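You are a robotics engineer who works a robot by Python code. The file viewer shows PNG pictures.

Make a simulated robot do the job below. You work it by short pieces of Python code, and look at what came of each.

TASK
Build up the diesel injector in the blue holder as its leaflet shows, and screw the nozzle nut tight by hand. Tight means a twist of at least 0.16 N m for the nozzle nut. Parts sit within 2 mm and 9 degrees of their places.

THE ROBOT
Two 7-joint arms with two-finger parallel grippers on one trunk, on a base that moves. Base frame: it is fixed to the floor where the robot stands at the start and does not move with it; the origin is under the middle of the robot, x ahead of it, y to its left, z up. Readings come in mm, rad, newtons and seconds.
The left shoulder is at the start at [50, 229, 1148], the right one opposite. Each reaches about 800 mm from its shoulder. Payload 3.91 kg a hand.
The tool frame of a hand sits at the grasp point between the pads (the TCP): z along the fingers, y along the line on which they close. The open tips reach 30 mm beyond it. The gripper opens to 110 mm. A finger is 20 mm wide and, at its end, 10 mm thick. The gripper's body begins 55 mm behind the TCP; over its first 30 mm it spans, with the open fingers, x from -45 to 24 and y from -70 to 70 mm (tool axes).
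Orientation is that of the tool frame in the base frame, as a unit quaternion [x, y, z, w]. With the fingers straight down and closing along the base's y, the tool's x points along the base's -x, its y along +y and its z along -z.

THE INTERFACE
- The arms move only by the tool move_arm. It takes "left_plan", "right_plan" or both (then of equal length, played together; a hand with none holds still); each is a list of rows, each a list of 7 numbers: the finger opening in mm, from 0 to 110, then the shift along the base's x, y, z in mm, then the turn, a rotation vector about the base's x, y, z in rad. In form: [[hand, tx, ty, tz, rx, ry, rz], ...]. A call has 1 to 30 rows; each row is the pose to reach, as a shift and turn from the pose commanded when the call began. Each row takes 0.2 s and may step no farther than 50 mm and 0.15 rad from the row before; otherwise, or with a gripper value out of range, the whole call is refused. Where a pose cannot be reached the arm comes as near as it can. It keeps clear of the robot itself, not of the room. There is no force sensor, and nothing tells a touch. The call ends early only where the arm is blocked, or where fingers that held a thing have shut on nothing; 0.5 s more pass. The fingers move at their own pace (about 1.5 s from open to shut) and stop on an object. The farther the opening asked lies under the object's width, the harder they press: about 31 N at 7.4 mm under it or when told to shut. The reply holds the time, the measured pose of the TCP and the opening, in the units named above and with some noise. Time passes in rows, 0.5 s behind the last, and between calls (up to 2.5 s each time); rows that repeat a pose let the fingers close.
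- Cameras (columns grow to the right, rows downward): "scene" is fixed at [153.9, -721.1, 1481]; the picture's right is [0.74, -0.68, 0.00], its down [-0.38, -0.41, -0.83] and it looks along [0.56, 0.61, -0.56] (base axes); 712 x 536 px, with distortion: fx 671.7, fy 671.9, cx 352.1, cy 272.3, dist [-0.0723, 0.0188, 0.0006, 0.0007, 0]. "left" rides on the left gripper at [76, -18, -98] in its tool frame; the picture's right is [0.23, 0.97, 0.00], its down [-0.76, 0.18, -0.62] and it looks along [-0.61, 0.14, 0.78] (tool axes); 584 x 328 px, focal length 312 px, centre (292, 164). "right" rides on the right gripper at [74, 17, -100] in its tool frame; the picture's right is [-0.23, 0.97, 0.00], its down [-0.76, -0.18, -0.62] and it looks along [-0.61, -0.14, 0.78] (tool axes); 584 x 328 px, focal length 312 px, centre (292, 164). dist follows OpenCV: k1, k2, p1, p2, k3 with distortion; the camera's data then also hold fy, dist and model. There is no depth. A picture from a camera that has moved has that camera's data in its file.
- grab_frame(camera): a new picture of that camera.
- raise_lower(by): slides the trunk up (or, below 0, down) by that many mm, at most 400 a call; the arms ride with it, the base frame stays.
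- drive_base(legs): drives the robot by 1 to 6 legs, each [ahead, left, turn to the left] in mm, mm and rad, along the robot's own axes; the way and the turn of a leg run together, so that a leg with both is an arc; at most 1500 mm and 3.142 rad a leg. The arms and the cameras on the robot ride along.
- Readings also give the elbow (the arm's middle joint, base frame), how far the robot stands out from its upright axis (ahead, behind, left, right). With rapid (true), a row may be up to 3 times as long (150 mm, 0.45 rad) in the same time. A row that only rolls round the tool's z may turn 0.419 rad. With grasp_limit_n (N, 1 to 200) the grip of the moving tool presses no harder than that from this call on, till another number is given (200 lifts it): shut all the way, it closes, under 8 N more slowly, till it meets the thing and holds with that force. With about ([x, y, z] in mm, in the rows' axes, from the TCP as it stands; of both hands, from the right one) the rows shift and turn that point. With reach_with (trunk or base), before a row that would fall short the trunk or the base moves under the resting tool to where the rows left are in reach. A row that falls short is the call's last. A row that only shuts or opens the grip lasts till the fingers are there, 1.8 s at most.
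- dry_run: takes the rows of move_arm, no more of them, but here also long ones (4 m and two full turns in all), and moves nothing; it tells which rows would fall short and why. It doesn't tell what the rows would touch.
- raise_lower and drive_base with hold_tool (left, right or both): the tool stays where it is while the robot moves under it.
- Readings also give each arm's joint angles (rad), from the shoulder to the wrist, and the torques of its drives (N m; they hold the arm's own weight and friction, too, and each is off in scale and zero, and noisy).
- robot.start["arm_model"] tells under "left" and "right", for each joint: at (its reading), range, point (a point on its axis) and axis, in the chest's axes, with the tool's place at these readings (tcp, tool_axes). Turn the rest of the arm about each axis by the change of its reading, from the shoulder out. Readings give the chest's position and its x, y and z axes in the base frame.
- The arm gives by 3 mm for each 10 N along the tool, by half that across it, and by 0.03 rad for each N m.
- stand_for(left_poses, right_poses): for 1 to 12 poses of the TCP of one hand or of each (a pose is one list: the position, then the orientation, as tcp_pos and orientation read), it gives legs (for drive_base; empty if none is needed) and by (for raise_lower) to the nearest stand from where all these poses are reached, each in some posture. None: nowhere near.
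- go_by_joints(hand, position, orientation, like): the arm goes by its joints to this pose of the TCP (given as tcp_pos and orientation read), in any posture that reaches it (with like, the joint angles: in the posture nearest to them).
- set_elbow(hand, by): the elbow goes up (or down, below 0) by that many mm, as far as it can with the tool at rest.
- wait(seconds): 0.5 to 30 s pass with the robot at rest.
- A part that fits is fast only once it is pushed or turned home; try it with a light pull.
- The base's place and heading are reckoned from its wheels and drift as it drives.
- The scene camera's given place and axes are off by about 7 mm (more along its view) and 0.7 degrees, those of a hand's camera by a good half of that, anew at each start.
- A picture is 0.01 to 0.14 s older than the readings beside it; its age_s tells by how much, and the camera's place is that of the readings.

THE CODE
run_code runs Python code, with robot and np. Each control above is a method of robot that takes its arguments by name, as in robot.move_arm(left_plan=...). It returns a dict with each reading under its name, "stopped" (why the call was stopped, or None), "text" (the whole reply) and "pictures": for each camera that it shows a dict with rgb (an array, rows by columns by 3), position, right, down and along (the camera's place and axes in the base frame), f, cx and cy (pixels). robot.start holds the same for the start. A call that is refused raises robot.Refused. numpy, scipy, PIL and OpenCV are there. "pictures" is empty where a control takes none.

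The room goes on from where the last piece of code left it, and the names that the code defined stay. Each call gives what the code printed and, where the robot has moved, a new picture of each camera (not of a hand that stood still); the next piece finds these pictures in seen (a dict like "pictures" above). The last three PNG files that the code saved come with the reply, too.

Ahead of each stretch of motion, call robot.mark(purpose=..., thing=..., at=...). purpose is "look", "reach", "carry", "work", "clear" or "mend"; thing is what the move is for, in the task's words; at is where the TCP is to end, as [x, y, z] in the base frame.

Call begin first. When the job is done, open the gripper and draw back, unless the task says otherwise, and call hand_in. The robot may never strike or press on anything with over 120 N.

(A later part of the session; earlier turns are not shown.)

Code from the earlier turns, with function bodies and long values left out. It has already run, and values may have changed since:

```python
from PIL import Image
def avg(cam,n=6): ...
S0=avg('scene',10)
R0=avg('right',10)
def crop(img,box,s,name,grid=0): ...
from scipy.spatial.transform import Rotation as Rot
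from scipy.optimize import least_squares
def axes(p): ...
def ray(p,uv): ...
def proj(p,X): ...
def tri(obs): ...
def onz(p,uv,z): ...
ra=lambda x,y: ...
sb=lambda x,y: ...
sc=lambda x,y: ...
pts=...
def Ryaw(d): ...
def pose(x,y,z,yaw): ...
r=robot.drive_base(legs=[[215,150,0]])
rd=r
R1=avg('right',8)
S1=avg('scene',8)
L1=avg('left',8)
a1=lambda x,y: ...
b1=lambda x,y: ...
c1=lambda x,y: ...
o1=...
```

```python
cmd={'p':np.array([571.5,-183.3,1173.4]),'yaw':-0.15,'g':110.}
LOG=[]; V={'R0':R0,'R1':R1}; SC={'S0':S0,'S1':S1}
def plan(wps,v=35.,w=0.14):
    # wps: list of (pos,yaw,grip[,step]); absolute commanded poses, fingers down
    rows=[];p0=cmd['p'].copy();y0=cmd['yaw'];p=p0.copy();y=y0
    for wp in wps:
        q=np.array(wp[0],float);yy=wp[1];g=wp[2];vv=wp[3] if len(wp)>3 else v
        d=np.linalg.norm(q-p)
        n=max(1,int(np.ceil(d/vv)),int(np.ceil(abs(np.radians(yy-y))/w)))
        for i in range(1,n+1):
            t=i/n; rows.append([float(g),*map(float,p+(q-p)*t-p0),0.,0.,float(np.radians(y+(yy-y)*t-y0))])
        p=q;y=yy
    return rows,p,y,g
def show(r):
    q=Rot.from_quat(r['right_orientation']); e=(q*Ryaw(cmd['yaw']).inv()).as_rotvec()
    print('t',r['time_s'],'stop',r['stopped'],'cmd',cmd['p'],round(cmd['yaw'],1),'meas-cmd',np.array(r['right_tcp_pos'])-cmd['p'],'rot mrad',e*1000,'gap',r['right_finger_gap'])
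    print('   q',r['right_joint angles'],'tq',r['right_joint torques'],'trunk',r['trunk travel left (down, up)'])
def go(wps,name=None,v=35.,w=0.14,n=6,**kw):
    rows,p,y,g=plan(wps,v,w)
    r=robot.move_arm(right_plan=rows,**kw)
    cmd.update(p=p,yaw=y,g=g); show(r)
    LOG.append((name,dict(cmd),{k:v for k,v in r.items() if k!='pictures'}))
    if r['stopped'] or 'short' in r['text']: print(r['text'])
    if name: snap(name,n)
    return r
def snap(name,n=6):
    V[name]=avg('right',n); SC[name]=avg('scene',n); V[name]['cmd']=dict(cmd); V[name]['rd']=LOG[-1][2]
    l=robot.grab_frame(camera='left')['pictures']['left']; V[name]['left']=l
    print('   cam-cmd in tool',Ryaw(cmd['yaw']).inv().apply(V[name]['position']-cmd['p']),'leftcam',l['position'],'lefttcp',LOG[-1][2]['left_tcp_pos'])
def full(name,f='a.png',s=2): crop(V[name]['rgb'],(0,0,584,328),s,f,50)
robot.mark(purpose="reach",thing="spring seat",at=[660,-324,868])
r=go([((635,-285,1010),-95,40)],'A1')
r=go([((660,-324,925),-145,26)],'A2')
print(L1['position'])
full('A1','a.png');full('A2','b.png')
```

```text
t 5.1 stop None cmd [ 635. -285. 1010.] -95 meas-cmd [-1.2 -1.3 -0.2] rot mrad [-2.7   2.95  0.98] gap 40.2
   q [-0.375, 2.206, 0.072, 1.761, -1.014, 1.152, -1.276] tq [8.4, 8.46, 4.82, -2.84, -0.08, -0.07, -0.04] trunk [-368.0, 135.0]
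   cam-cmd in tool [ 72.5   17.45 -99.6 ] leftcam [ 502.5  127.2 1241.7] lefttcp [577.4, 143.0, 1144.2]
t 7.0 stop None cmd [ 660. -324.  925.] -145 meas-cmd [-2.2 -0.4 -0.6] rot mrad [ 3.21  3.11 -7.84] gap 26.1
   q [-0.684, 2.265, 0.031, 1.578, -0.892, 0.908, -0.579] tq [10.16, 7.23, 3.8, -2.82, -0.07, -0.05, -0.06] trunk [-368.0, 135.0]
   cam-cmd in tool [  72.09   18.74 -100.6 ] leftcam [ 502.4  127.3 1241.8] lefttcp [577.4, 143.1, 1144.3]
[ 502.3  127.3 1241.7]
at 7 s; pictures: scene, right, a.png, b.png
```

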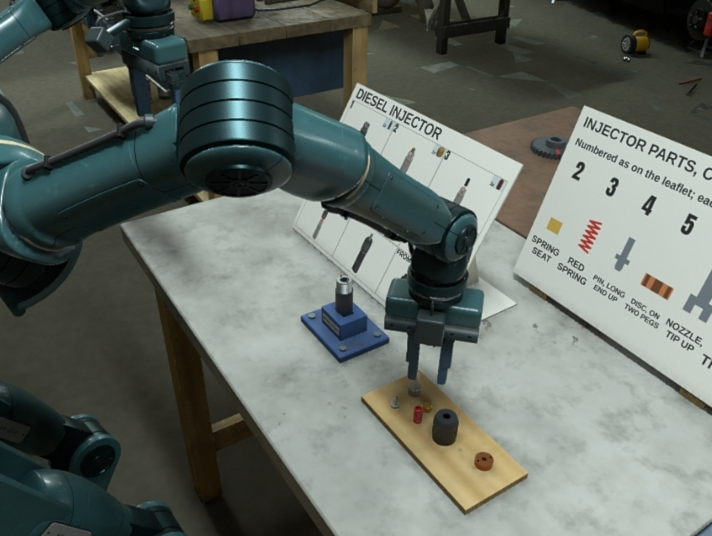

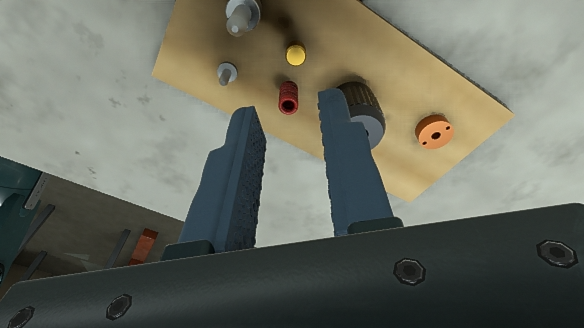

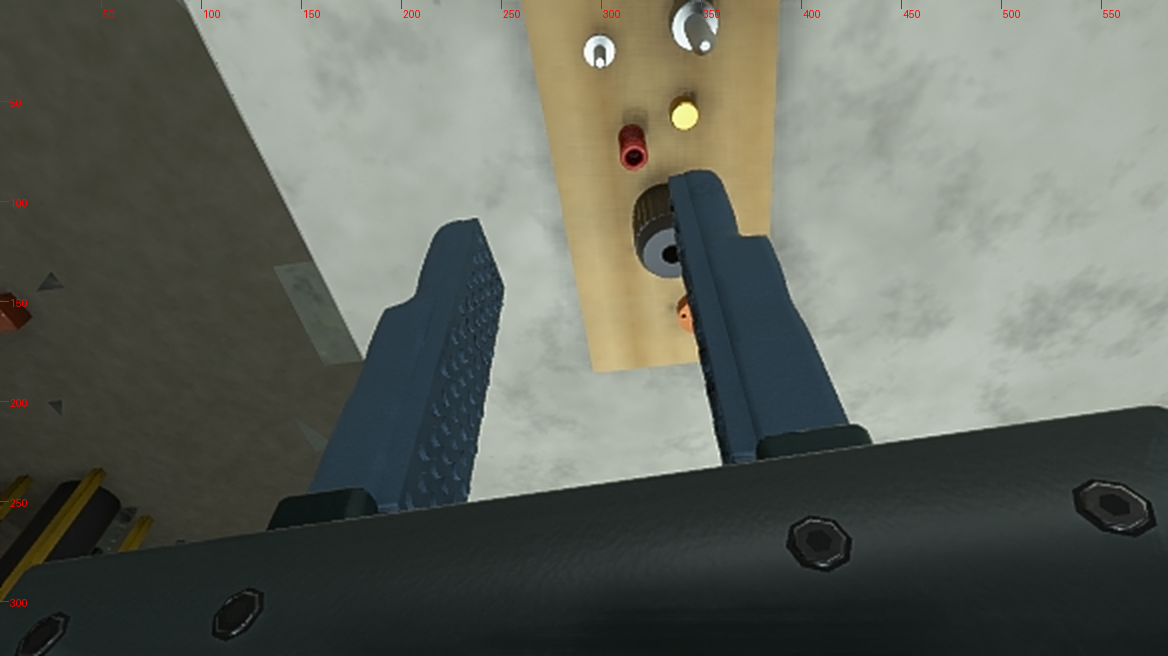

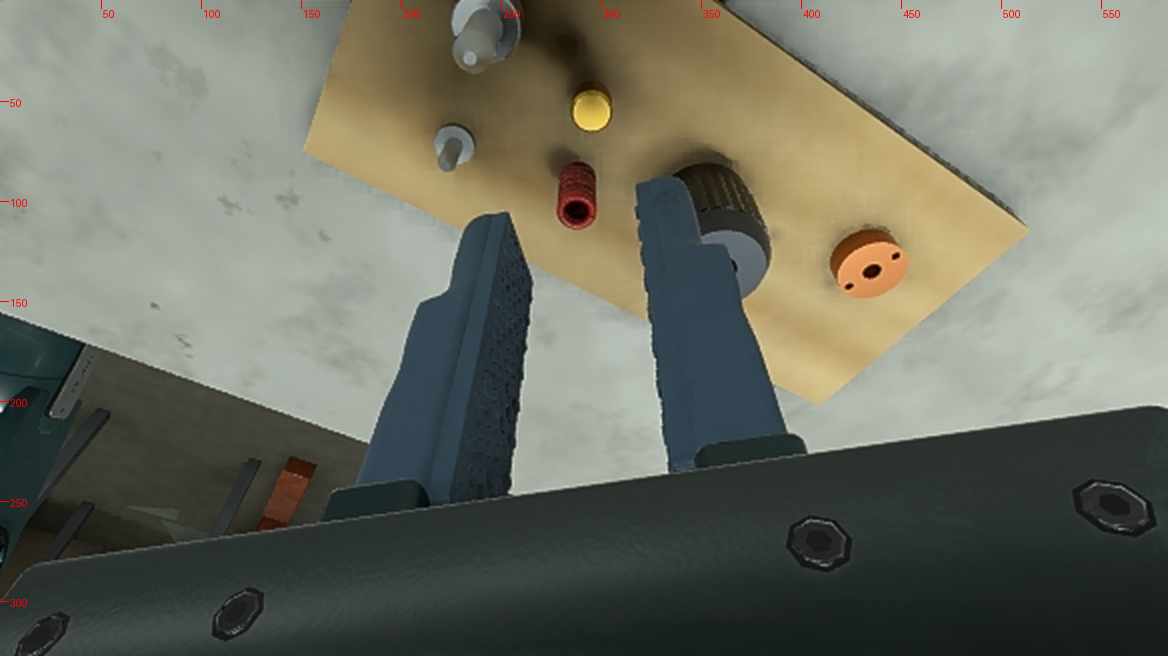

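```python
crop(V['A1']['rgb'],(270,0,380,95),10,'a.png',10)
crop(V['A2']['rgb'],(200,0,330,125),8,'b.png',10)
crop(V['A2']['rgb'],(395,100,525,210),8,'c.png',10)
for n in ['A1','A2']:
    rdg=V[n]['rd']; R=Rot.from_quat(rdg['right_orientation'])
    print(R.inv().apply(V[n]['position']-np.array(rdg['right_tcp_pos'])), (axes(V[n])@R.as_matrix()).round(4).tolist())
for p,rdg in ((R0,robot.start),(R1,rd)):
    R=Rot.from_quat(rdg['right_orientation'])
    print(R.inv().apply(p['position']-np.array(rdg['right_tcp_pos'])), (axes(p)@R.as_matrix()).round(4).tolist())
```

```text
[  73.58   18.33 -100.07] [[-0.2269, 0.9739, 0.0003], [-0.7627, -0.1775, -0.622], [-0.6056, -0.1414, 0.7831]]
[  74.2    18.64 -101.34] [[-0.2251, 0.9743, -0.001], [-0.7625, -0.1769, -0.6223], [-0.6065, -0.1393, 0.7828]]
[  73.53   15.05 -100.3 ] [[-0.2254, 0.9743, 0.0], [-0.7612, -0.1762, -0.6243], [-0.6083, -0.1407, 0.7812]]
[  71.83   14.86 -100.4 ] [[-0.2286, 0.9736, 0.0014], [-0.7613, -0.1778, -0.6235], [-0.6068, -0.1436, 0.7818]]
at 7 s; pictures: a.png, b.png, c.png
```

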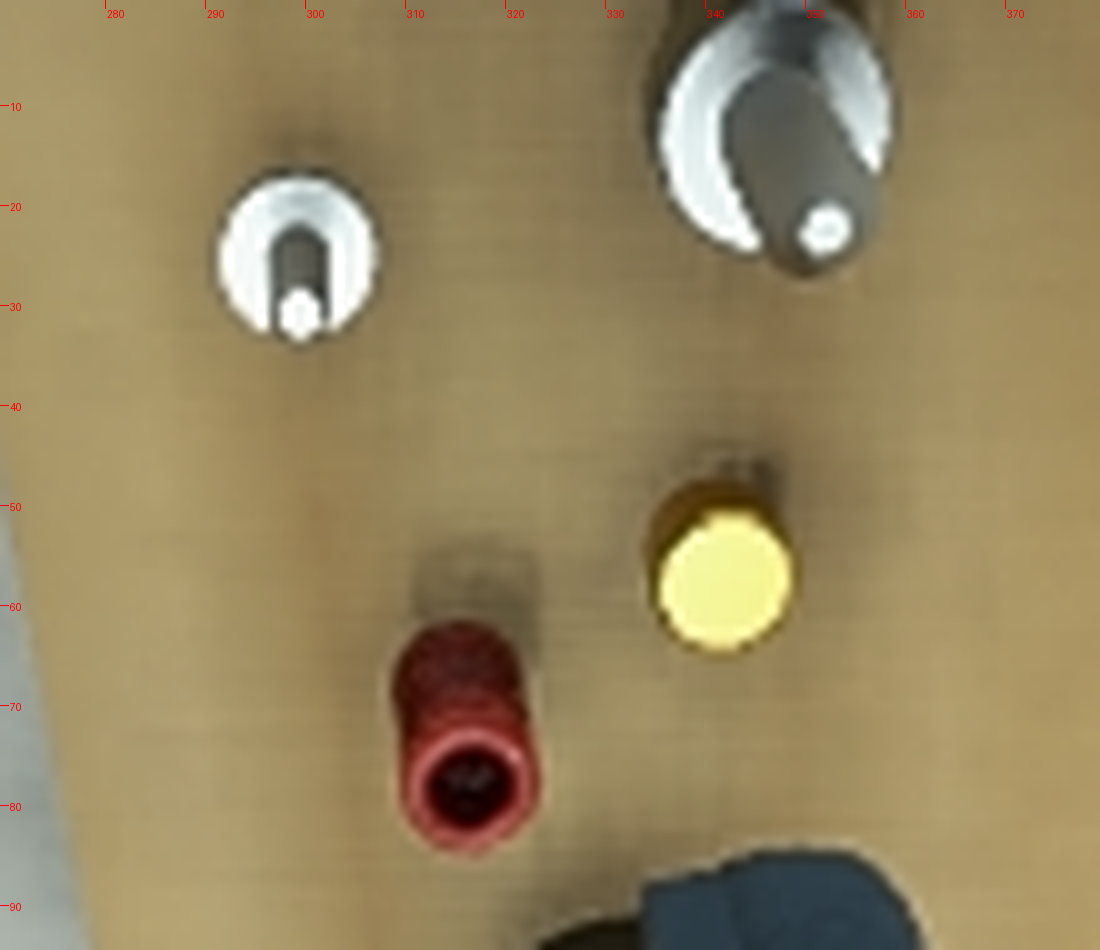

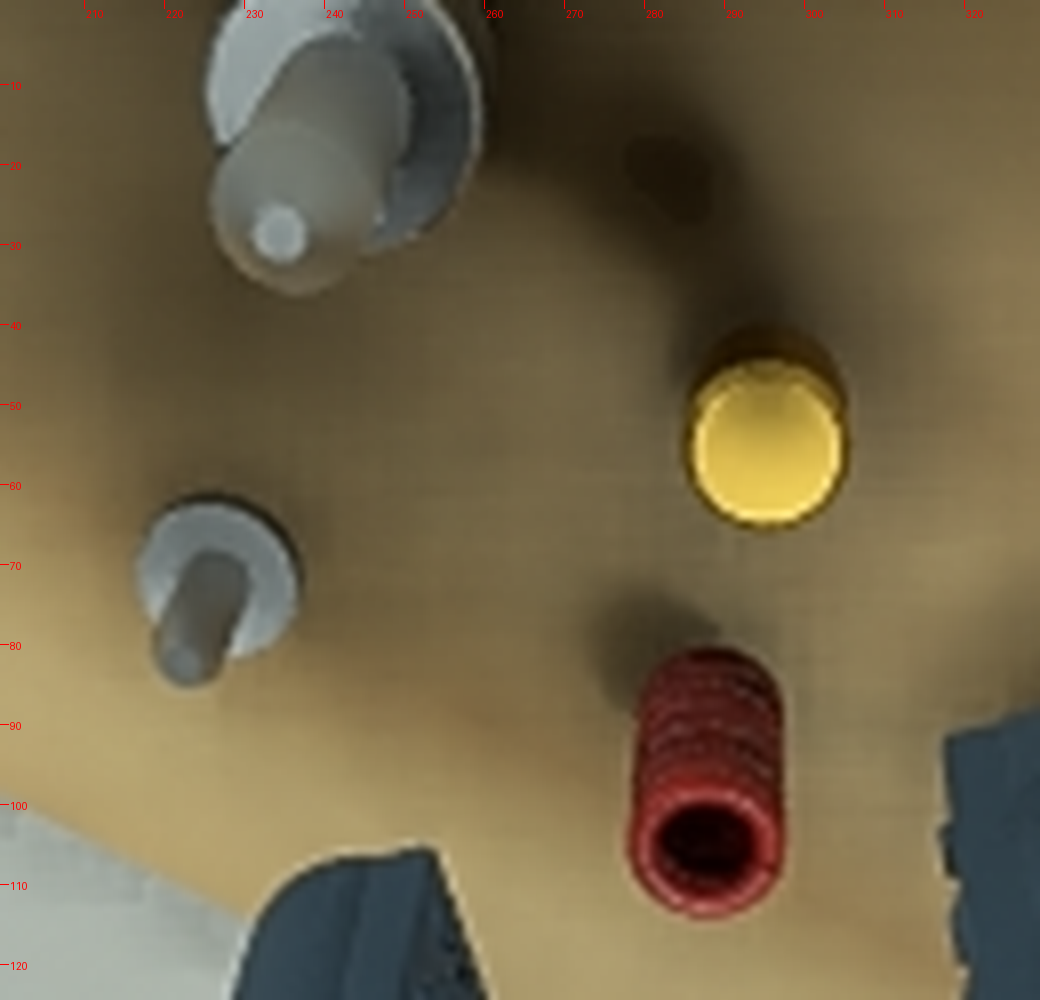

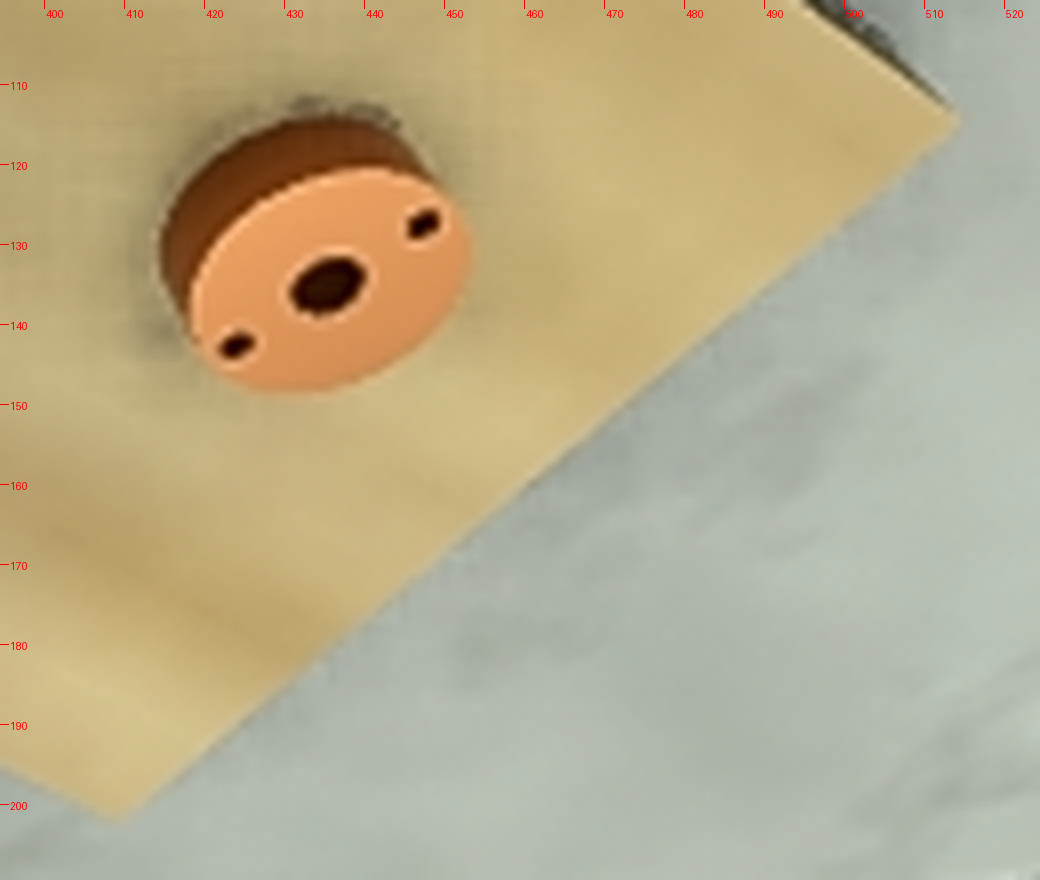

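```python
def tile(items,f,cols=2,gam=1.0):
    ims=[crop(255*(np.clip(i,0,255)/255.)**gam,b,s,'/tmp/t.png',g) for i,b,s,g in items]
    w=max(i.width for i in ims);h=max(i.height for i in ims)
    o=Image.new('RGB',(w*cols,h*((len(ims)+cols-1)//cols)))
    for k,i in enumerate(ims): o.paste(i,((k%cols)*w,(k//cols)*h))
    o.save(f)
tile([(R1['rgb'],(135,115,195,185),10,10),(R1['rgb'],(405,55,465,125),10,10)],'a.png',gam=0.55)
tile([(V['A1']['rgb'],(205,95,265,165),10,10),(V['A1']['rgb'],(320,75,380,145),10,10)],'b.png',gam=0.6)
tile([(V['A2']['rgb'],(220,95,280,165),10,10),(V['A2']['rgb'],(305,75,365,145),10,10)],'c.png',gam=0.6)
```

```text
at 7 s; pictures: b.png, t.png, c.png
```

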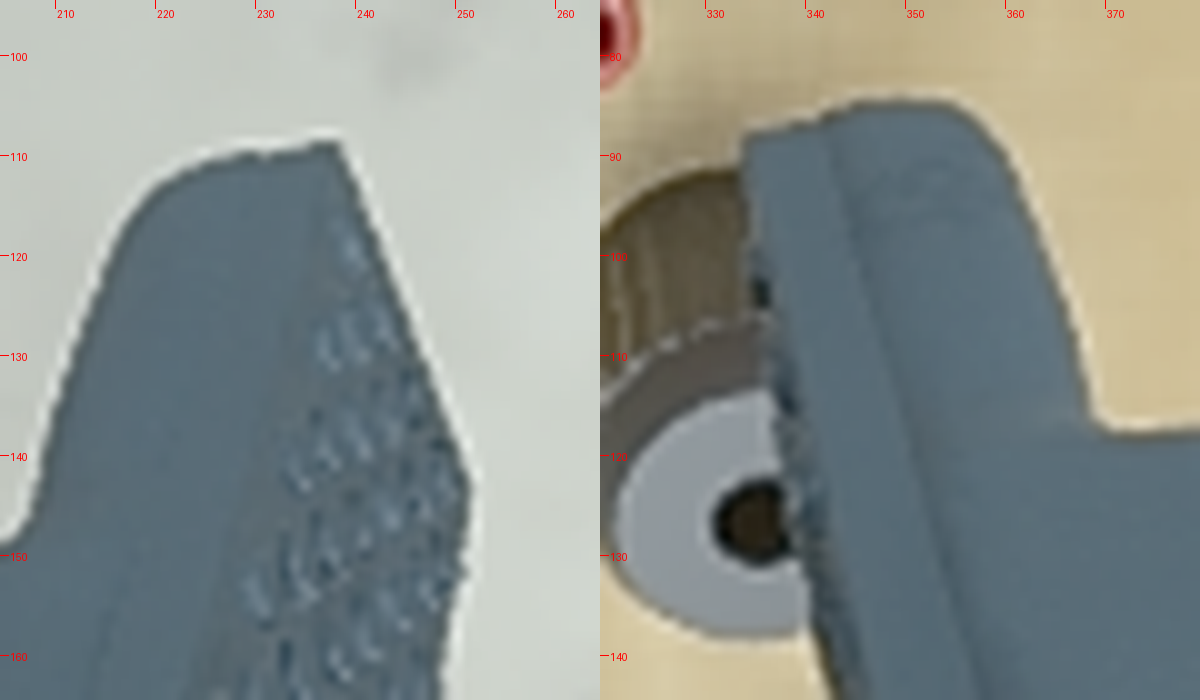

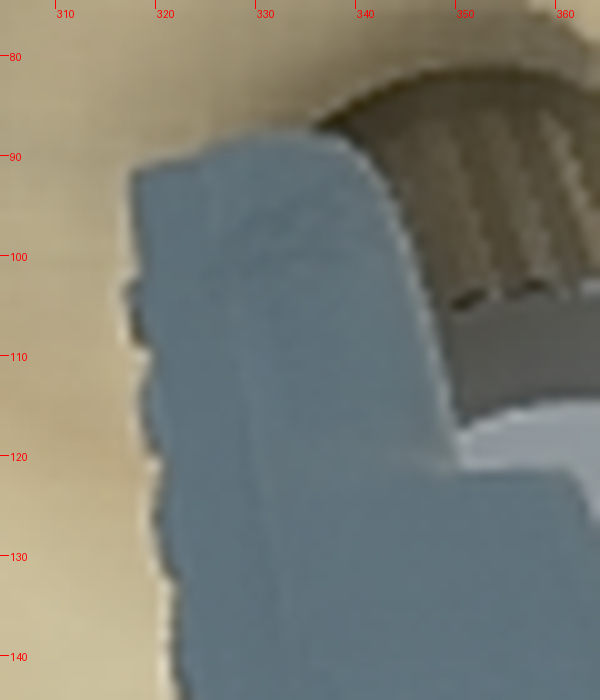

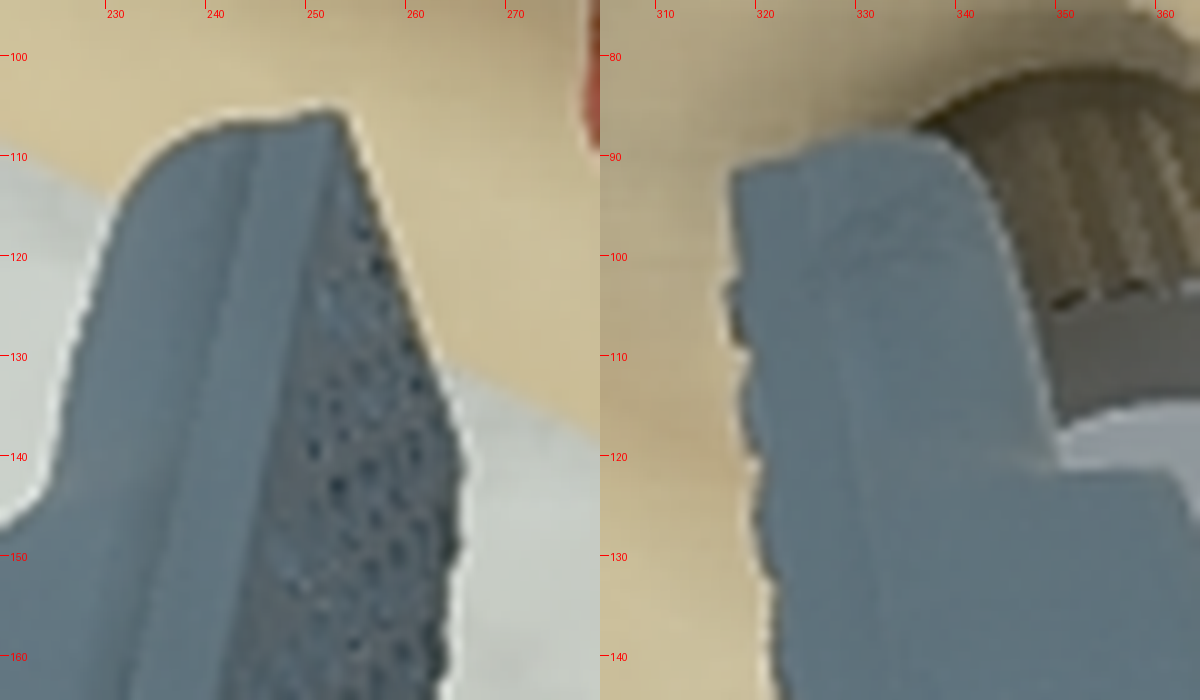

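View /workdir/runs/start0/a.png

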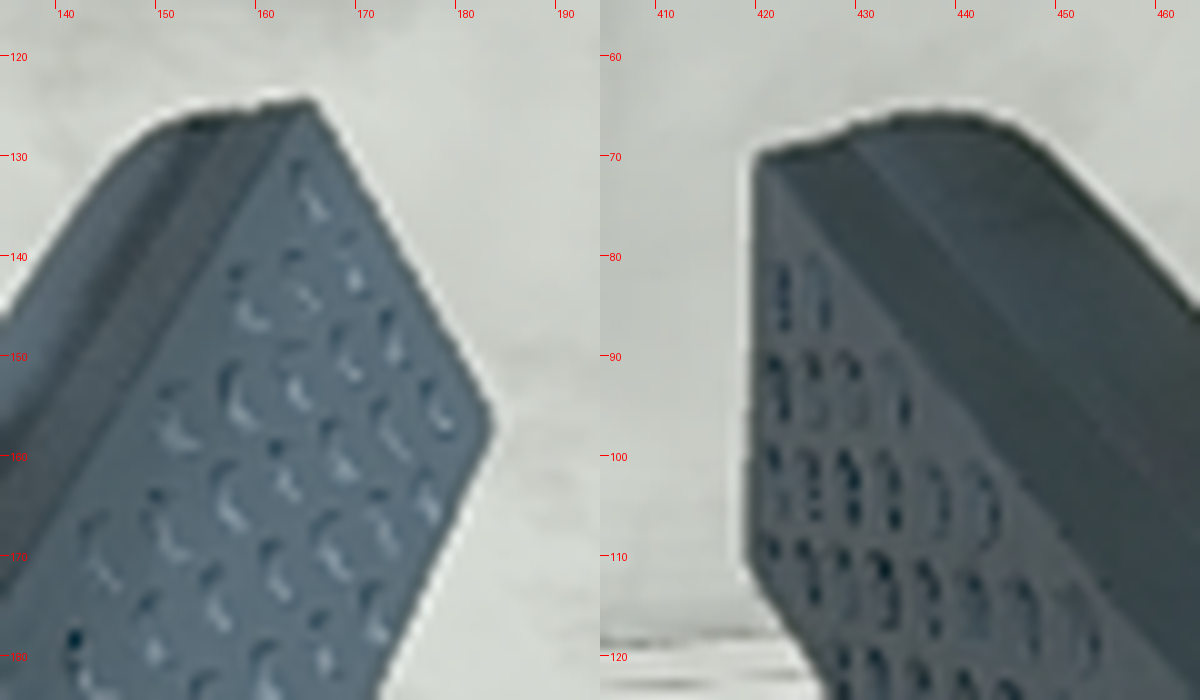

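```python
import io
def crop(img,box,s,name,grid=0):
    from PIL import ImageDraw
    a=np.clip(np.asarray(img),0,255).astype(np.uint8)
    im=Image.fromarray(a).crop(box); im=im.resize((int(im.width*s),int(im.height*s)),Image.BICUBIC)
    if grid:
        d=ImageDraw.Draw(im)
        for x in range((box[0]//grid+1)*grid,box[2],grid):
            X=(x-box[0]+.5)*s; d.line([X,0,X,8],fill=(255,0,0)); d.text((X+2,8),str(x),fill=(255,0,0))
        for y in range((box[1]//grid+1)*grid,box[3],grid):
            Y=(y-box[1]+.5)*s; d.line([0,Y,8,Y],fill=(255,0,0)); d.text((10,Y-4),str(y),fill=(255,0,0))
    if name and not name.startswith('/tmp'): im.save(name)
    return im
M0p=np.array([74.,17,-100]); U,_,Vt=np.linalg.svd(np.array([[-0.2268,0.9739,0],[-0.7615,-0.1773,-0.6235],[-0.6072,-0.1414,0.7818]])); M0A=U@Vt
def cv(x0,y0,s): return lambda x,y:(x0+x/s-.5,y0+y/s-.5)
OBS={'R1':dict(o1),'R0':{k:v[1] for k,v in pts.items() if k!='body_top'},'S':{k:v[0] for k,v in pts.items()}}
OBS['S']['bolt_nl']=sc(170,535); OBS['S']['h1']=sb(738,604); OBS['S']['h2']=sb(814,583)
OBS['R1']['h1']=a1(276,339);OBS['R1']['h2']=a1(287,403)
for k in ('noz_tip','pin_tip'): OBS['R0'].pop(k); OBS['S'].pop(k)
f=cv(270,0,10); OBS['A1']={'seat_top':f(725,580),'spring_top':f(470,787),'pin_tip':f(299,314),'noz_tip':f(826,229),'pin_col':f(298,256),'nut_top':(335.2,126.8),'bd_near_right':(296.2,185.8)}
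f=cv(200,0,8); g=cv(395,100,8)
OBS['A2']={'seat_top':f(767,447),'spring_top':f(706,846),'pin_tip':f(184,662),'noz_tip':f(280,233),'pin_col':f(218,582),'disc_top':g(328,286),'h1':g(237,346),'h2':g(424,224),'bd_far_right':g(964,121),'bd_near_right':g(120,826),'bd_near_left':(151.2,74.5)}
FING=[(110,1,-1,(165.7,124.2)),(110,-1,-1,(184.2,156.8)),(110,1,1,(419.9,69.8)),(110,-1,1,(419.0,111.0)),(40.1,1,-1,(238.3,108.4)),(40.1,-1,-1,(251.8,142.5)),(40.1,1,1,(333.6,88.0)),(26.1,1,-1,(253.5,105.1)),(26.1,-1,-1,(266.0,139.5)),(26.1,1,1,(317.3,91.6))]
V['R1']['rd']=rd; V['R0']['rd']=robot.start
def toolpose(n):
    p=V[n]; U,_,Vt=np.linalg.svd(axes(p).T@M0A); R=U@Vt
    return p['position']-R@M0p,R
def mkcam(t,R,m,f=311.8):
    A=(R@Rot.from_rotvec(m[3:6]).as_matrix()@M0A.T).T
    return {'position':t+R@(M0p+m[:3]),'right':A[0],'down':A[1],'along':A[2],'f':f,'cx':291.5,'cy':163.5}
def scam(s):
    A=(Rot.from_rotvec(s[3:]).as_matrix()@axes(S0).T).T
    d={k:S0[k] for k in ('f','fy','cx','cy','dist')}; d.update(position=S0['position']+s[:3],right=A[0],down=A[1],along=A[2]); return d
def BA(verbose=True):
    global MNT,CAM,PT,TOOL,SCAM
    views=[n for n in OBS if n!='S']
    names=sorted({k for o in OBS.values() for k in o if sum(k in oo for oo in OBS.values())>1})
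    X0=[tri([(S0 if n=='S' else V[n],o[k]) for n,o in OBS.items() if k in o])[0] for k in names]
    TP={n:toolpose(n) for n in views}
    def unpack(x):
        m=x[:6];w,e=x[6:8];s=x[8:14];cams={'S':scam(s)};T={}
        for i,n in enumerate(views):
            d=x[14+6*i:20+6*i];t,R=TP[n];T[n]=(t+d[:3],Rot.from_rotvec(d[3:]).as_matrix()@R,d);cams[n]=mkcam(T[n][0],T[n][1],m)
        return m,w,e,s,cams,T,dict(zip(names,x[14+6*len(views):].reshape(-1,3)))
    def res(x,rep=False):
        m,w,e,s,cams,T,Pt=unpack(x);r=[m[:3]/3,m[3:]/.007,[(w-10)/.7,e/.7],s[:3]/10,s[3:]/.012]
        for n in views:
            t,R,d=T[n];k=8 if n=='R0' else 1
            r+=[d[:3]/.7/k,d[3:]/.0015/min(k,2),(t-V[n]['rd']['right_tcp_pos'])/.9/k,(Rot.from_matrix(R)*Rot.from_quat(V[n]['rd']['right_orientation']).inv()).as_rotvec()/.002/min(k,2)]
        for n,o in OBS.items():
            ks=[k for k in o if k in Pt]
            if not ks: continue
            d=np.atleast_2d(proj(cams[n],[Pt[k] for k in ks]))-np.array([o[k] for k in ks]); r.append(d.ravel()/.3)
            if rep: print(n,'rms',round(float(np.sqrt((d**2).mean())),2),'dpose',T[n][2]*[1,1,1,1e3,1e3,1e3] if n in T else '',[(k,dd.round(1).tolist()) for k,dd in zip(ks,d) if abs(dd).max()>.7])
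        c=mkcam(np.zeros(3),np.eye(3),m)
        d=np.array([proj(c,[sx*w,sy*(gp/2+e),30])-uv for gp,sx,sy,uv in FING]); r.append(d.ravel()/.4)
        zs=np.array([Pt[k][2] for k in Pt if k.startswith('bd_')]); r.append((zs-zs.mean())/.2)
        zs=np.array([Pt[k][2] for k in Pt if k.startswith('bolt_')]); r.append((zs-zs.mean())/.1)
        zs=np.array([Pt[k][2] for k in ('h1','h2','disc_top')]); r.append((zs-zs.mean())/.05)
        if rep: print('fing',d.ravel())
        return np.concatenate([np.ravel(a) for a in r])
    x0=np.r_[np.zeros(6),10,0,np.zeros(6+6*len(views)),np.ravel(X0)]
    sol=least_squares(res,x0,x_scale='jac',loss='soft_l1',f_scale=2)
    m,w,e,s,CAM,TOOL,PT=unpack(sol.x);MNT=m;SCAM=CAM['S']
    sd=np.sqrt(np.diag(np.linalg.inv(sol.jac.T@sol.jac)))
    if verbose:
        res(sol.x,True);print('mount',m*[1,1,1,1e3,1e3,1e3],'sd',sd[:6]*[1,1,1,1e3,1e3,1e3],'w,e',w,e,'scene',s*[1,1,1,1e3,1e3,1e3])
        for k,sg in zip(names,sd[14+6*len(views):].reshape(-1,3)): print(k,PT[k],sg)
BA()
```

```text
R1 rms 0.15 dpose [-0.64  1.07 -0.02  0.72 -0.08  0.38] []
R0 rms 0.21 dpose [ 4.47  0.57  1.28 -0.01  0.44 -2.3 ] []
S rms 0.14 dpose  []
A1 rms 0.13 dpose [-0.71 -0.42  0.18 -1.3   0.3   0.46] []
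A2 rms 0.11 dpose [-0.45  1.07 -0.85  0.55  0.38 -0.47] []
fing [-0.01 -0.28 -0.13 -0.56 -0.   -0.1  -0.03 -0.5   0.17  0.   -0.01  0.55  0.05  0.1   0.21  0.05 -0.07  0.8  -0.11  0.01]
mount [-4.78  0.52  8.35  5.28 -3.42  2.9 ] sd [0.37 0.28 0.37 1.54 2.19 1.73] w,e 9.518169877813925 0.9784145865769097 scene [ 4.21 -6.32  4.07 -7.77 -6.08  6.66]
bd_far_left [ 717.2  -261.93  829.58] [0.65 0.63 1.16]
bd_far_right [ 680.82 -478.96  829.5 ] [0.59 0.93 1.16]
bd_near_left [ 619.14 -245.57  829.43] [0.52 0.49 1.13]
bd_near_right [ 582.42 -462.22  829.54] [0.64 0.84 1.15]
body_top [ 700.65 -117.69  920.05] [0.94 0.73 1.38]
bolt_fr [ 723.94 -167.81  835.45] [0.85 0.66 1.38]
bolt_nl [677.9  -66.91 835.44] [0.85 0.81 1.39]
bolt_nr [ 662.87 -157.45  835.44] [0.75 0.63 1.38]
disc_top [ 651.07 -432.73  838.85] [0.54 0.79 1.12]
h1 [ 643.09 -429.36  838.86] [0.55 0.78 1.12]
h2 [ 659.14 -436.16  838.85] [0.54 0.8  1.12]
noz_tip [ 677.96 -289.89  868.94] [0.45 0.49 1.04]
nut_top [ 647.25 -370.73  868.18] [0.51 0.65 1.05]
pin_col [ 639.8  -289.52  832.96] [0.52 0.49 1.32]
pin_tip [ 639.7  -289.61  847.36] [0.48 0.48 1.12]
pl_fr [ 734.9  -182.72  830.04] [0.97 0.67 1.56]
pl_nr [ 648.2  -168.76  829.26] [0.77 0.63 1.42]
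seat_top [ 666.81 -323.95  838.96] [0.46 0.54 1.16]
spring_top [ 642.46 -328.9   852.89] [0.48 0.54 1.07]
at 7 s; pictures: none, as the robot has not moved
```

```python
from scipy.ndimage import map_coordinates, gaussian_filter
def basis(cam,c,ax=(0,0,1)):
    ax=np.array(ax,float);ax/=np.linalg.norm(ax);d=cam['position']-c;u=d-ax*(d@ax);D=np.linalg.norm(u);u/=D;return u,np.cross(ax,u),D
def arc(cam,c,r,a0=-180,a1=180,ax=(0,0,1),n=None):
    c=np.array(c,float);u,v,_=basis(cam,c,ax);a=np.radians(np.linspace(a0,a1,n or max(4,int(abs(a1-a0)/8))))
    return proj(cam,c+r*(np.outer(np.cos(a),u)+np.outer(np.sin(a),v)))
def side(cam,c0,c1,r,s,n=10):
    c0=np.array(c0,float);c1=np.array(c1,float);ax=c1-c0
    u,v,D=basis(cam,c0,ax);a=np.arccos(r/D)*s;o=r*(np.cos(a)*u+np.sin(a)*v)
    return proj(cam,np.linspace(c0,c1,n)+o)
def edges(img,P,k):
    T=np.gradient(P,axis=0);T/=np.linalg.norm(T,axis=1)[:,None];N=np.c_[T[:,1],-T[:,0]]
    s=np.arange(-k-.5,k+.51,.1);Q=P[:,None]+N[:,None]*s[None,:,None]
    x0,y0=np.maximum(np.floor(Q.reshape(-1,2).min(0))-6,0).astype(int);x1,y1=(Q.reshape(-1,2).max(0)+7).astype(int)
    I=np.stack([map_coordinates(img[y0:y1,x0:x1,c],[Q[...,1]-y0,Q[...,0]-x0],order=3,mode='nearest') for c in range(3)],-1)
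    G=np.linalg.norm(I[:,10:]-I[:,:-10],axis=-1);ss=s[5:-5];j=G.argmax(1)
    ok=(j>0)&(j<len(ss)-1);w=np.clip(G.max(1)/25,0,1)*ok
    return P+N*ss[j][:,None],N,w
def efit(model,x0,prior=None,ks=(2.5,1.5,1.0),pr=True):
    # model(x) -> list of (img, polyline)
    x=np.array(x0,float)
    for k in ks:
        E=[edges(i,P,k) for i,P in model(x)]
        def res(x):
            r=[((P-e)*N).sum(1)*w/.2 for (i,P),(e,N,w) in zip(model(x),E)]
            if prior is not None: r.append((x-x0)/np.array(prior))
            return np.concatenate(r)
        s=least_squares(res,x,loss='soft_l1',diff_step=None,x_scale='jac');x=s.x
    if pr: print('fit',x,'sd',np.sqrt(np.diag(np.linalg.pinv(s.jac.T@s.jac))),'mad px',round(float(np.median(abs(s.fun))*.2),2))
    return x
def over(img,polys,f=None,box=None,s=None,gam=.8,pad=10,size=600):
    from PIL import ImageDraw
    A=np.vstack(polys)
    if box is None: box=tuple(int(v) for v in np.r_[A.min(0)-pad,A.max(0)+pad])
    s=s or size/max(box[2]-box[0],box[3]-box[1])
    im=crop(255*(np.clip(img,0,255)/255.)**gam,box,s,None,10);d=ImageDraw.Draw(im)
    for x,y in (A-box[:2]+.5)*s: d.ellipse([x-1.2,y-1.2,x+1.2,y+1.2],fill=(0,255,0))
    if f: im.save(f)
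    return im
def join(ims,f,cols=2):
    w=max(i.width for i in ims);h=max(i.height for i in ims)
    o=Image.new('RGB',(w*min(cols,len(ims)),h*((len(ims)+cols-1)//cols)))
    for k,i in enumerate(ims): o.paste(i,((k%cols)*w,(k//cols)*h))
    o.save(f)
def overm(m,f,cols=2,**kw):
    ids=[]
    for i,P in m:
        if not any(i is j for j in ids): ids.append(i)
    join([over(j,[P for i,P in m if i is j],**kw) for j in ids],f,cols)
IM=lambda n: S0['rgb'] if n=='S' else V[n]['rgb']
def cyl(n,x,y,z0,z1,r,cam=None,img=None):
    c=cam or CAM[n];i=IM(n) if img is None else img
    return [(i,arc(c,(x,y,z0),r,-80,80)),(i,arc(c,(x,y,z1),r,100,260)),(i,side(c,(x,y,z0),(x,y,z1),r,1,5)),(i,side(c,(x,y,z0),(x,y,z1),r,-1,5))]
m=lambda p:sum([cyl(n,*p) for n in ('A1','A2','R1','S')],[])
p=efit(m,[666.8,-324,829.5,839,5.6],ks=(1.5,1));overm(m(p),'a.png',4,size=300,pad=5)
p=efit(m,[642.5,-328.9,829.5,852.9,5.4],ks=(1.5,1));overm(m(p),'b.png',4,size=300,pad=5)
m=lambda p:sum([cyl(n,*p)+[(IM(n),arc(CAM[n],(p[0],p[1],p[3]),p[4],-70,70))] for n in ('A2','R1','S')],[])
p=efit(m,[651,-432.7,829.5,838.9,11.5],ks=(1.5,1))
m=lambda p:[(IM(n),arc(CAM[n],p[:3],r)) for n in ('R1','S') for r in p[3:5]]
p=efit(m,[700.6,-117.7,920,6.2,11.3],ks=(1.5,1));overm(m(p),'c.png',4,size=500,pad=5)
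```

```text
fit [ 666.94 -323.96  829.51  839.57    5.41] sd [0.03 0.03 0.13 0.12 0.04] mad px 0.17
fit [ 642.42 -328.99  830.91  852.5     5.84] sd [0.03 0.03 0.1  0.15 0.03] mad px 0.13
fit [ 651.07 -432.81  829.92  838.57   11.36] sd [0.03 0.03 0.08 0.05 0.02] mad px 0.1
fit [ 701.3  -117.58  919.49    6.49   11.12] sd [0.08 0.06 0.12 0.04 0.05] mad px 0.11
at 7 s; pictures: a.png, b.png, c.png
```

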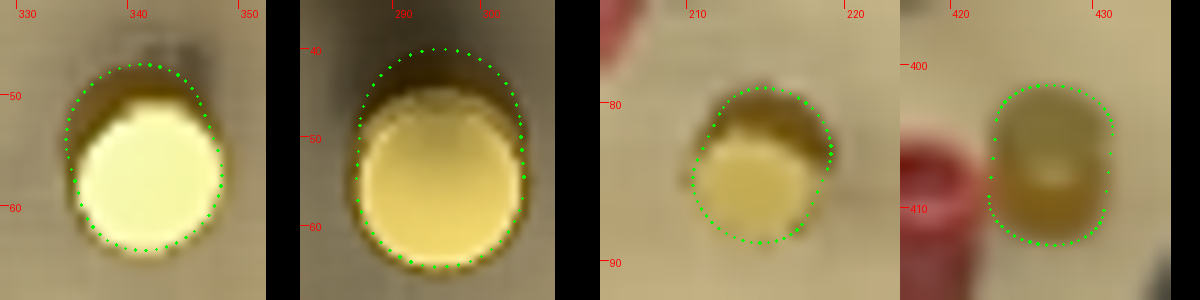

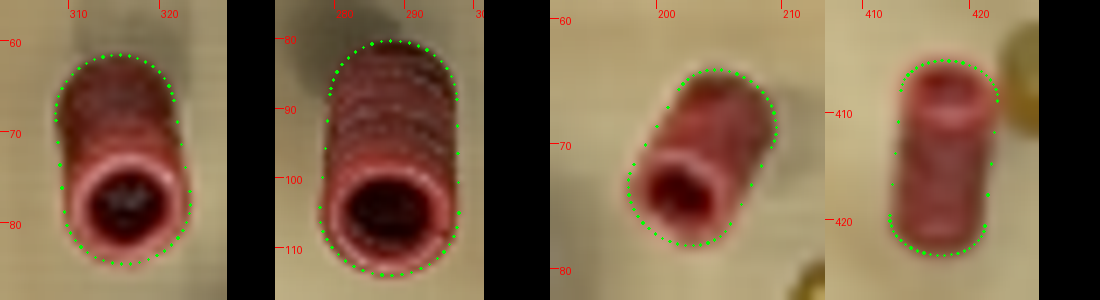

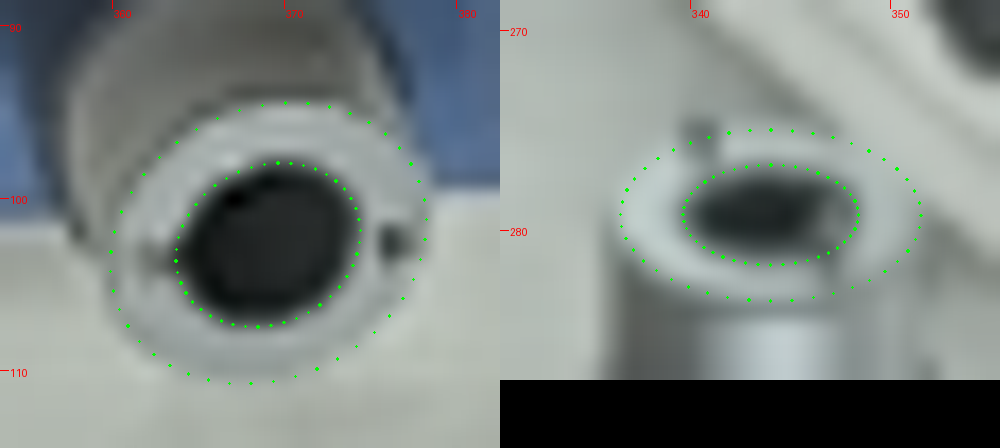

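```python
print(TOOL['A2'][0]-V['A2']['cmd']['p'],TOOL['A1'][0]-V['A1']['cmd']['p'])
def est(n):
    t,R=toolpose(n);rdg=V[n]['rd'];t=.62*t+.38*np.array(rdg['right_tcp_pos'])
    R=(Rot.from_rotvec(.36*(Rot.from_quat(rdg['right_orientation'])*Rot.from_matrix(R).inv()).as_rotvec())*Rot.from_matrix(R)).as_matrix()
    TOOL[n]=(t,R,np.zeros(6));CAM[n]=mkcam(t,R,MNT);tip=t+R@[0,0,30]
    print(n,'tip',tip,'tip-cmd',tip+[0,0,30]-V[n]['cmd']['p'],'rot',(Rot.from_matrix(R)*Ryaw(V[n]['cmd']['yaw']).inv()).as_rotvec()*1e3,'cam-vs-tcp',toolpose(n)[0]-rdg['right_tcp_pos']);return tip
robot.mark(purpose="reach",thing="spring seat",at=[667,-324,864])
r=go([((669,-324,895),-145,26),((669,-324,873),-145,26,12)],'A3');est('A3')
m=lambda p:cyl('A3',p[0],p[1],p[2]-10,p[2],p[3])
p=efit(m,[666.9,-324,839.5,5.7],prior=[2,2,.1,1],ks=(3,2,1));overm(m(p),'a.png',pad=50,size=1000)
```

```text
[-1.32 -0.74 -0.23] [-0.6  -2.05 -0.1 ]
t 8.0 stop None cmd [ 669. -324.  873.] -145 meas-cmd [-1.2 -0.4 -0.2] rot mrad [ 3.81  1.2  -1.52] gap 26.1
   q [-0.881, 2.271, 0.105, 1.508, -0.89, 0.812, -0.588] tq [10.15, 6.26, 3.82, -3.12, -0.02, -0.08, 0.01] trunk [-368.0, 135.0]
   cam-cmd in tool [  72.02   18.32 -100.1 ] leftcam [ 502.4  127.3 1241.9] lefttcp [577.3, 143.1, 1144.4]
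A3 tip [ 667.76 -325.06  843.02] tip-cmd [-1.24 -1.06  0.02] rot [ 3.32  1.66 -3.22] cam-vs-tcp [ 0.02 -1.22  0.35]
fit [ 667.34 -324.28  839.5     5.44] sd [0.06 0.04 0.1  0.03] mad px 0.08
at 8 s; pictures: scene, right, a.png
```

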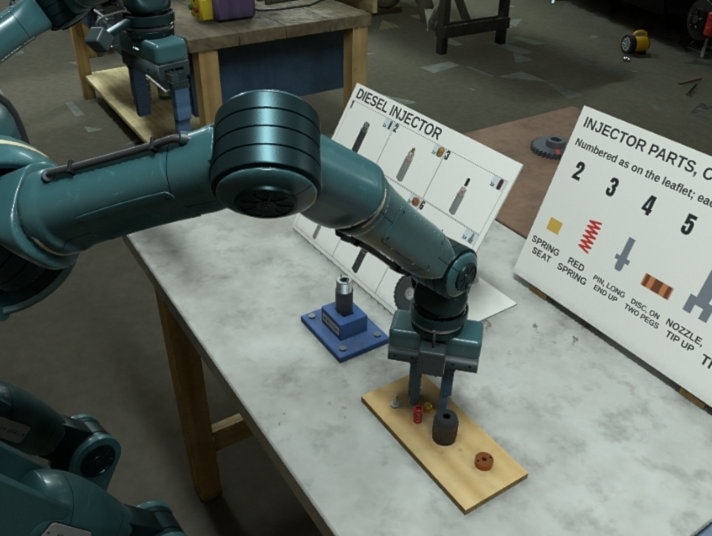

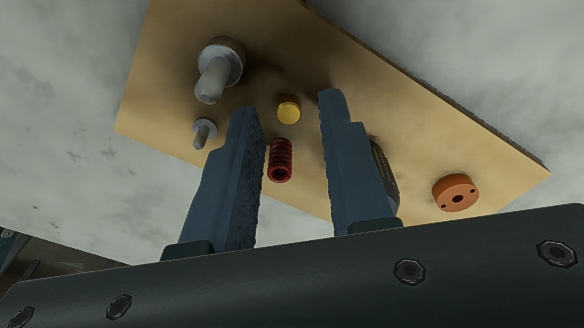

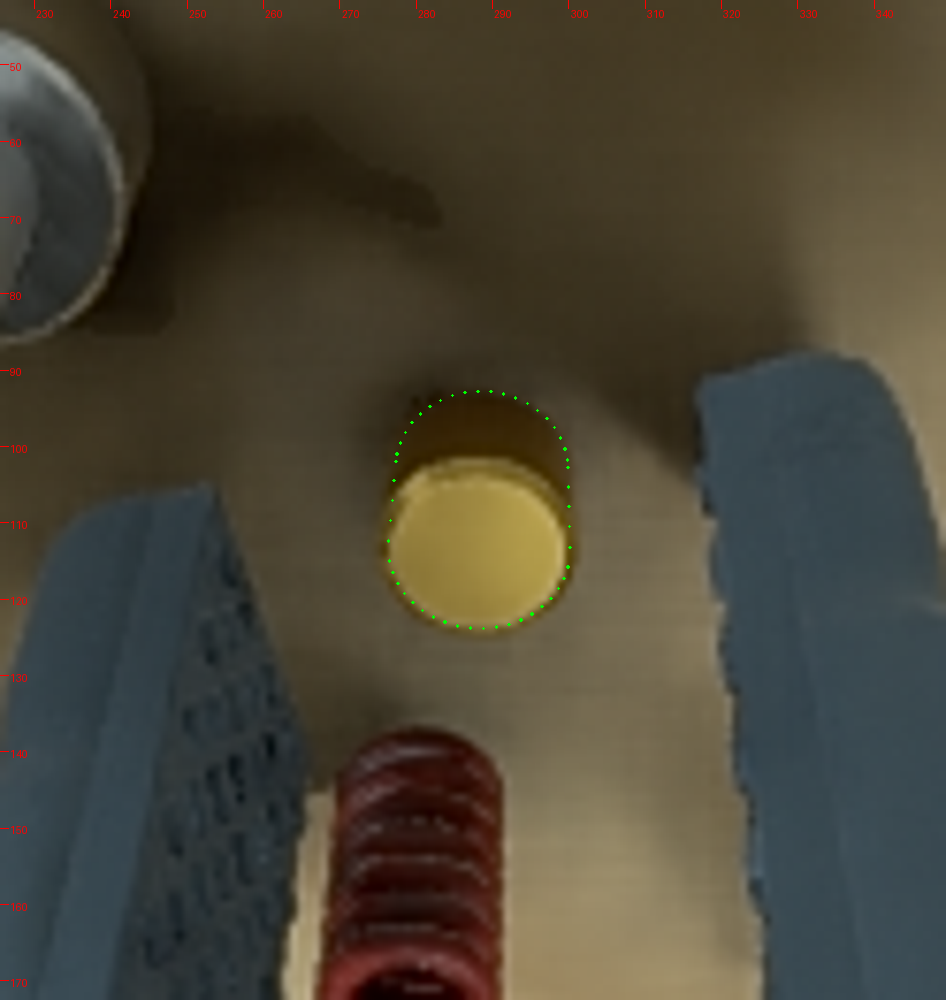

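```python
r=go([((668.6,-323.2,863.8),-145,26,5),((668.6,-323.2,863.8),-145,26),((668.6,-323.2,863.8),-145,0)],'A4',grasp_limit_n=14);est('A4')
crop(V['A4']['rgb'],(230,60,350,190),7,'a.png',10)
crop(SC['A4']['rgb'],(385,360,475,450),10,'b.png',10)
```

```text
t 10.0 stop None cmd [ 668.6 -323.2  863.8] -145 meas-cmd [-0.4 -0.2  0.7] rot mrad [ 3.81  1.2  -1.52] gap 10.5
   q [-0.911, 2.272, 0.113, 1.501, -0.89, 0.794, -0.586] tq [10.39, 5.49, 3.65, -3.03, 0.01, 0.01, 0.0] trunk [-368.0, 135.0]
   cam-cmd in tool [  73.74   18.3  -100.9 ] leftcam [ 502.5  127.3 1241.8] lefttcp [577.4, 143.1, 1144.3]
A4 tip [ 668.49 -323.83  834.74] tip-cmd [-0.11 -0.63  0.94] rot [ 1.17  1.98 -3.29] cam-vs-tcp [ 0.57 -0.75  0.38]
at 10 s; pictures: scene, right, a.png, b.png
```

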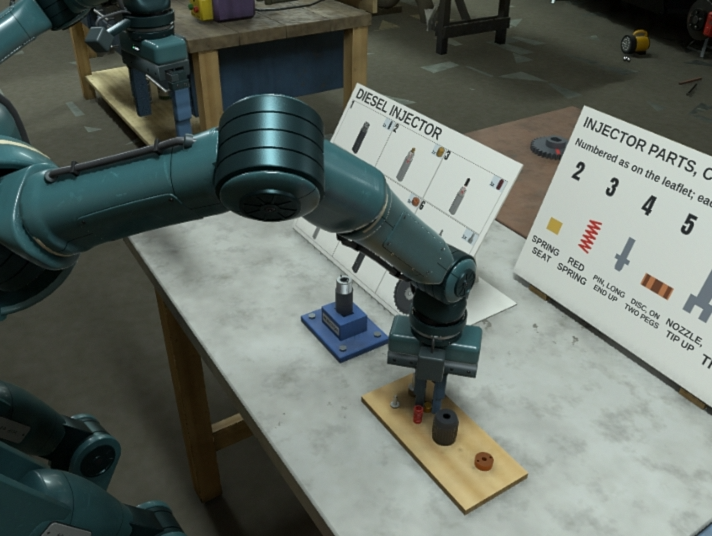

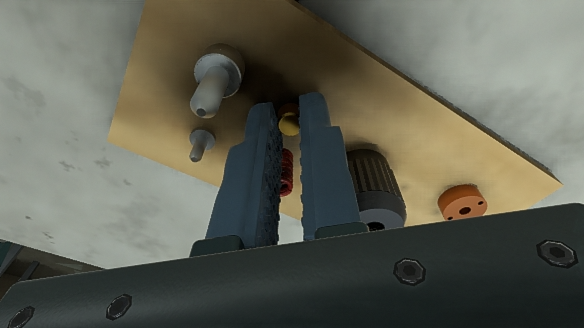

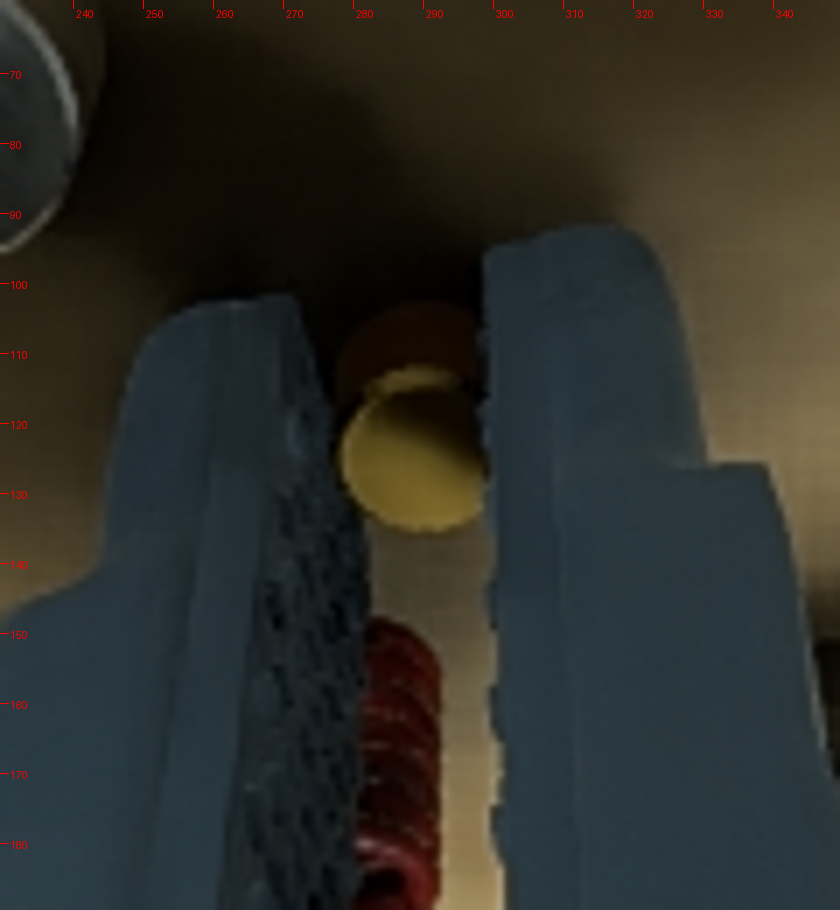

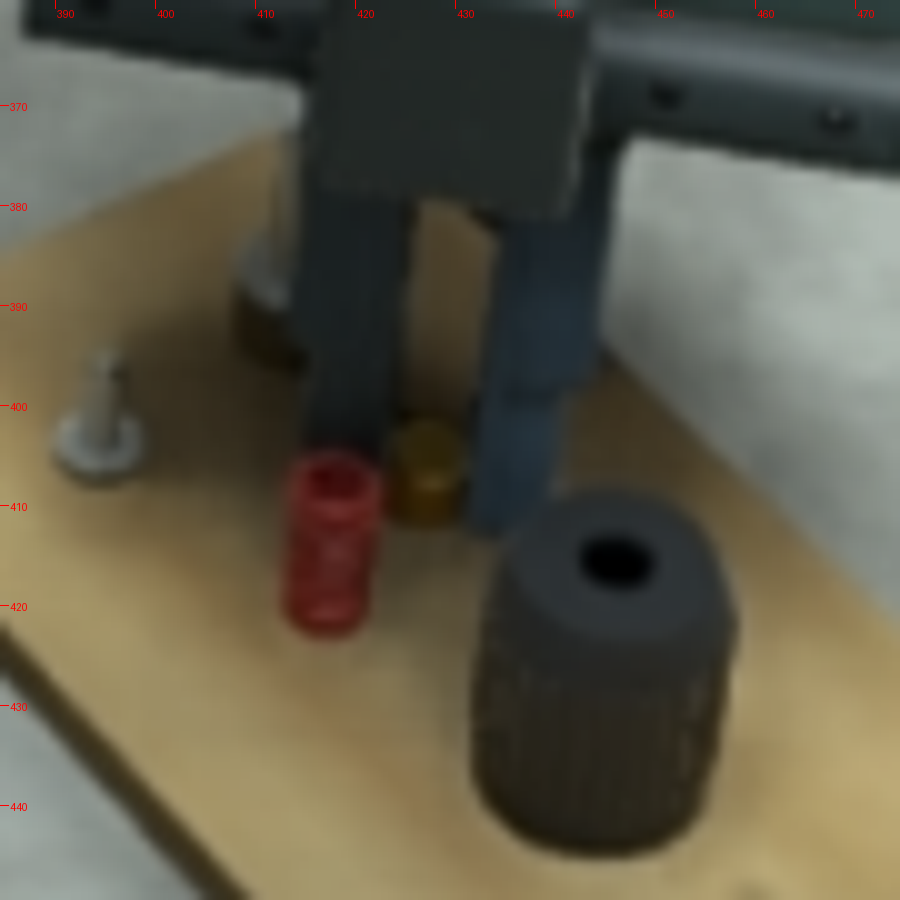

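```python
robot.mark(purpose="carry",thing="spring seat",at=[701,-117.6,951])
r=go([((668.6,-323.2,905),-145,0,22),((672,-300,940),-145,0),((684,-220,980),-143,0,45),((697,-135,985),-138,0,45)],'B1');est('B1')
r=go([((702,-117,968),-99.5,0)],'B2');est('B2')
full('B1','a.png');full('B2','b.png')
```

```text
t 12.3 stop None cmd [ 697. -135.  985.] -138 meas-cmd [-0.1  1.4  0.7] rot mrad [-2.15  5.6  -0.99] gap 10.5
   q [-0.831, 2.421, 0.595, 1.721, -1.051, 1.127, -0.127] tq [11.53, 2.86, 4.81, -2.63, -0.1, -0.02, -0.07] trunk [-368.0, 135.0]
   cam-cmd in tool [  74.98   17.45 -102.4 ] leftcam [ 502.4  127.2 1242. ] lefttcp [577.3, 143.0, 1144.5]
B1 tip [ 697.   -134.41  957.06] tip-cmd [-0.    0.59  2.06] rot [-1.66  6.3  -0.33] cam-vs-tcp [ 0.47 -1.22  2.2 ]
t 13.7 stop None cmd [ 702. -117.  968.] -99.5 meas-cmd [-0.1  0.5  0.2] rot mrad [-2.82  0.23  4.46] gap 10.5
   q [-0.923, 2.426, 0.679, 1.719, -1.119, 1.124, -0.73] tq [11.98, 3.09, 5.35, -2.54, 0.02, 0.07, 0.0] trunk [-368.0, 135.0]
   cam-cmd in tool [  72.74   17.84 -101.2 ] leftcam [ 502.6  127.3 1241.8] lefttcp [577.5, 143.1, 1144.3]
B2 tip [ 702.27 -118.16  939.09] tip-cmd [ 0.27 -1.16  1.09] rot [-4.63  0.82  1.91] cam-vs-tcp [ 0.64 -2.46  1.43]
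at 14 s; pictures: scene, right, a.png, b.png
```

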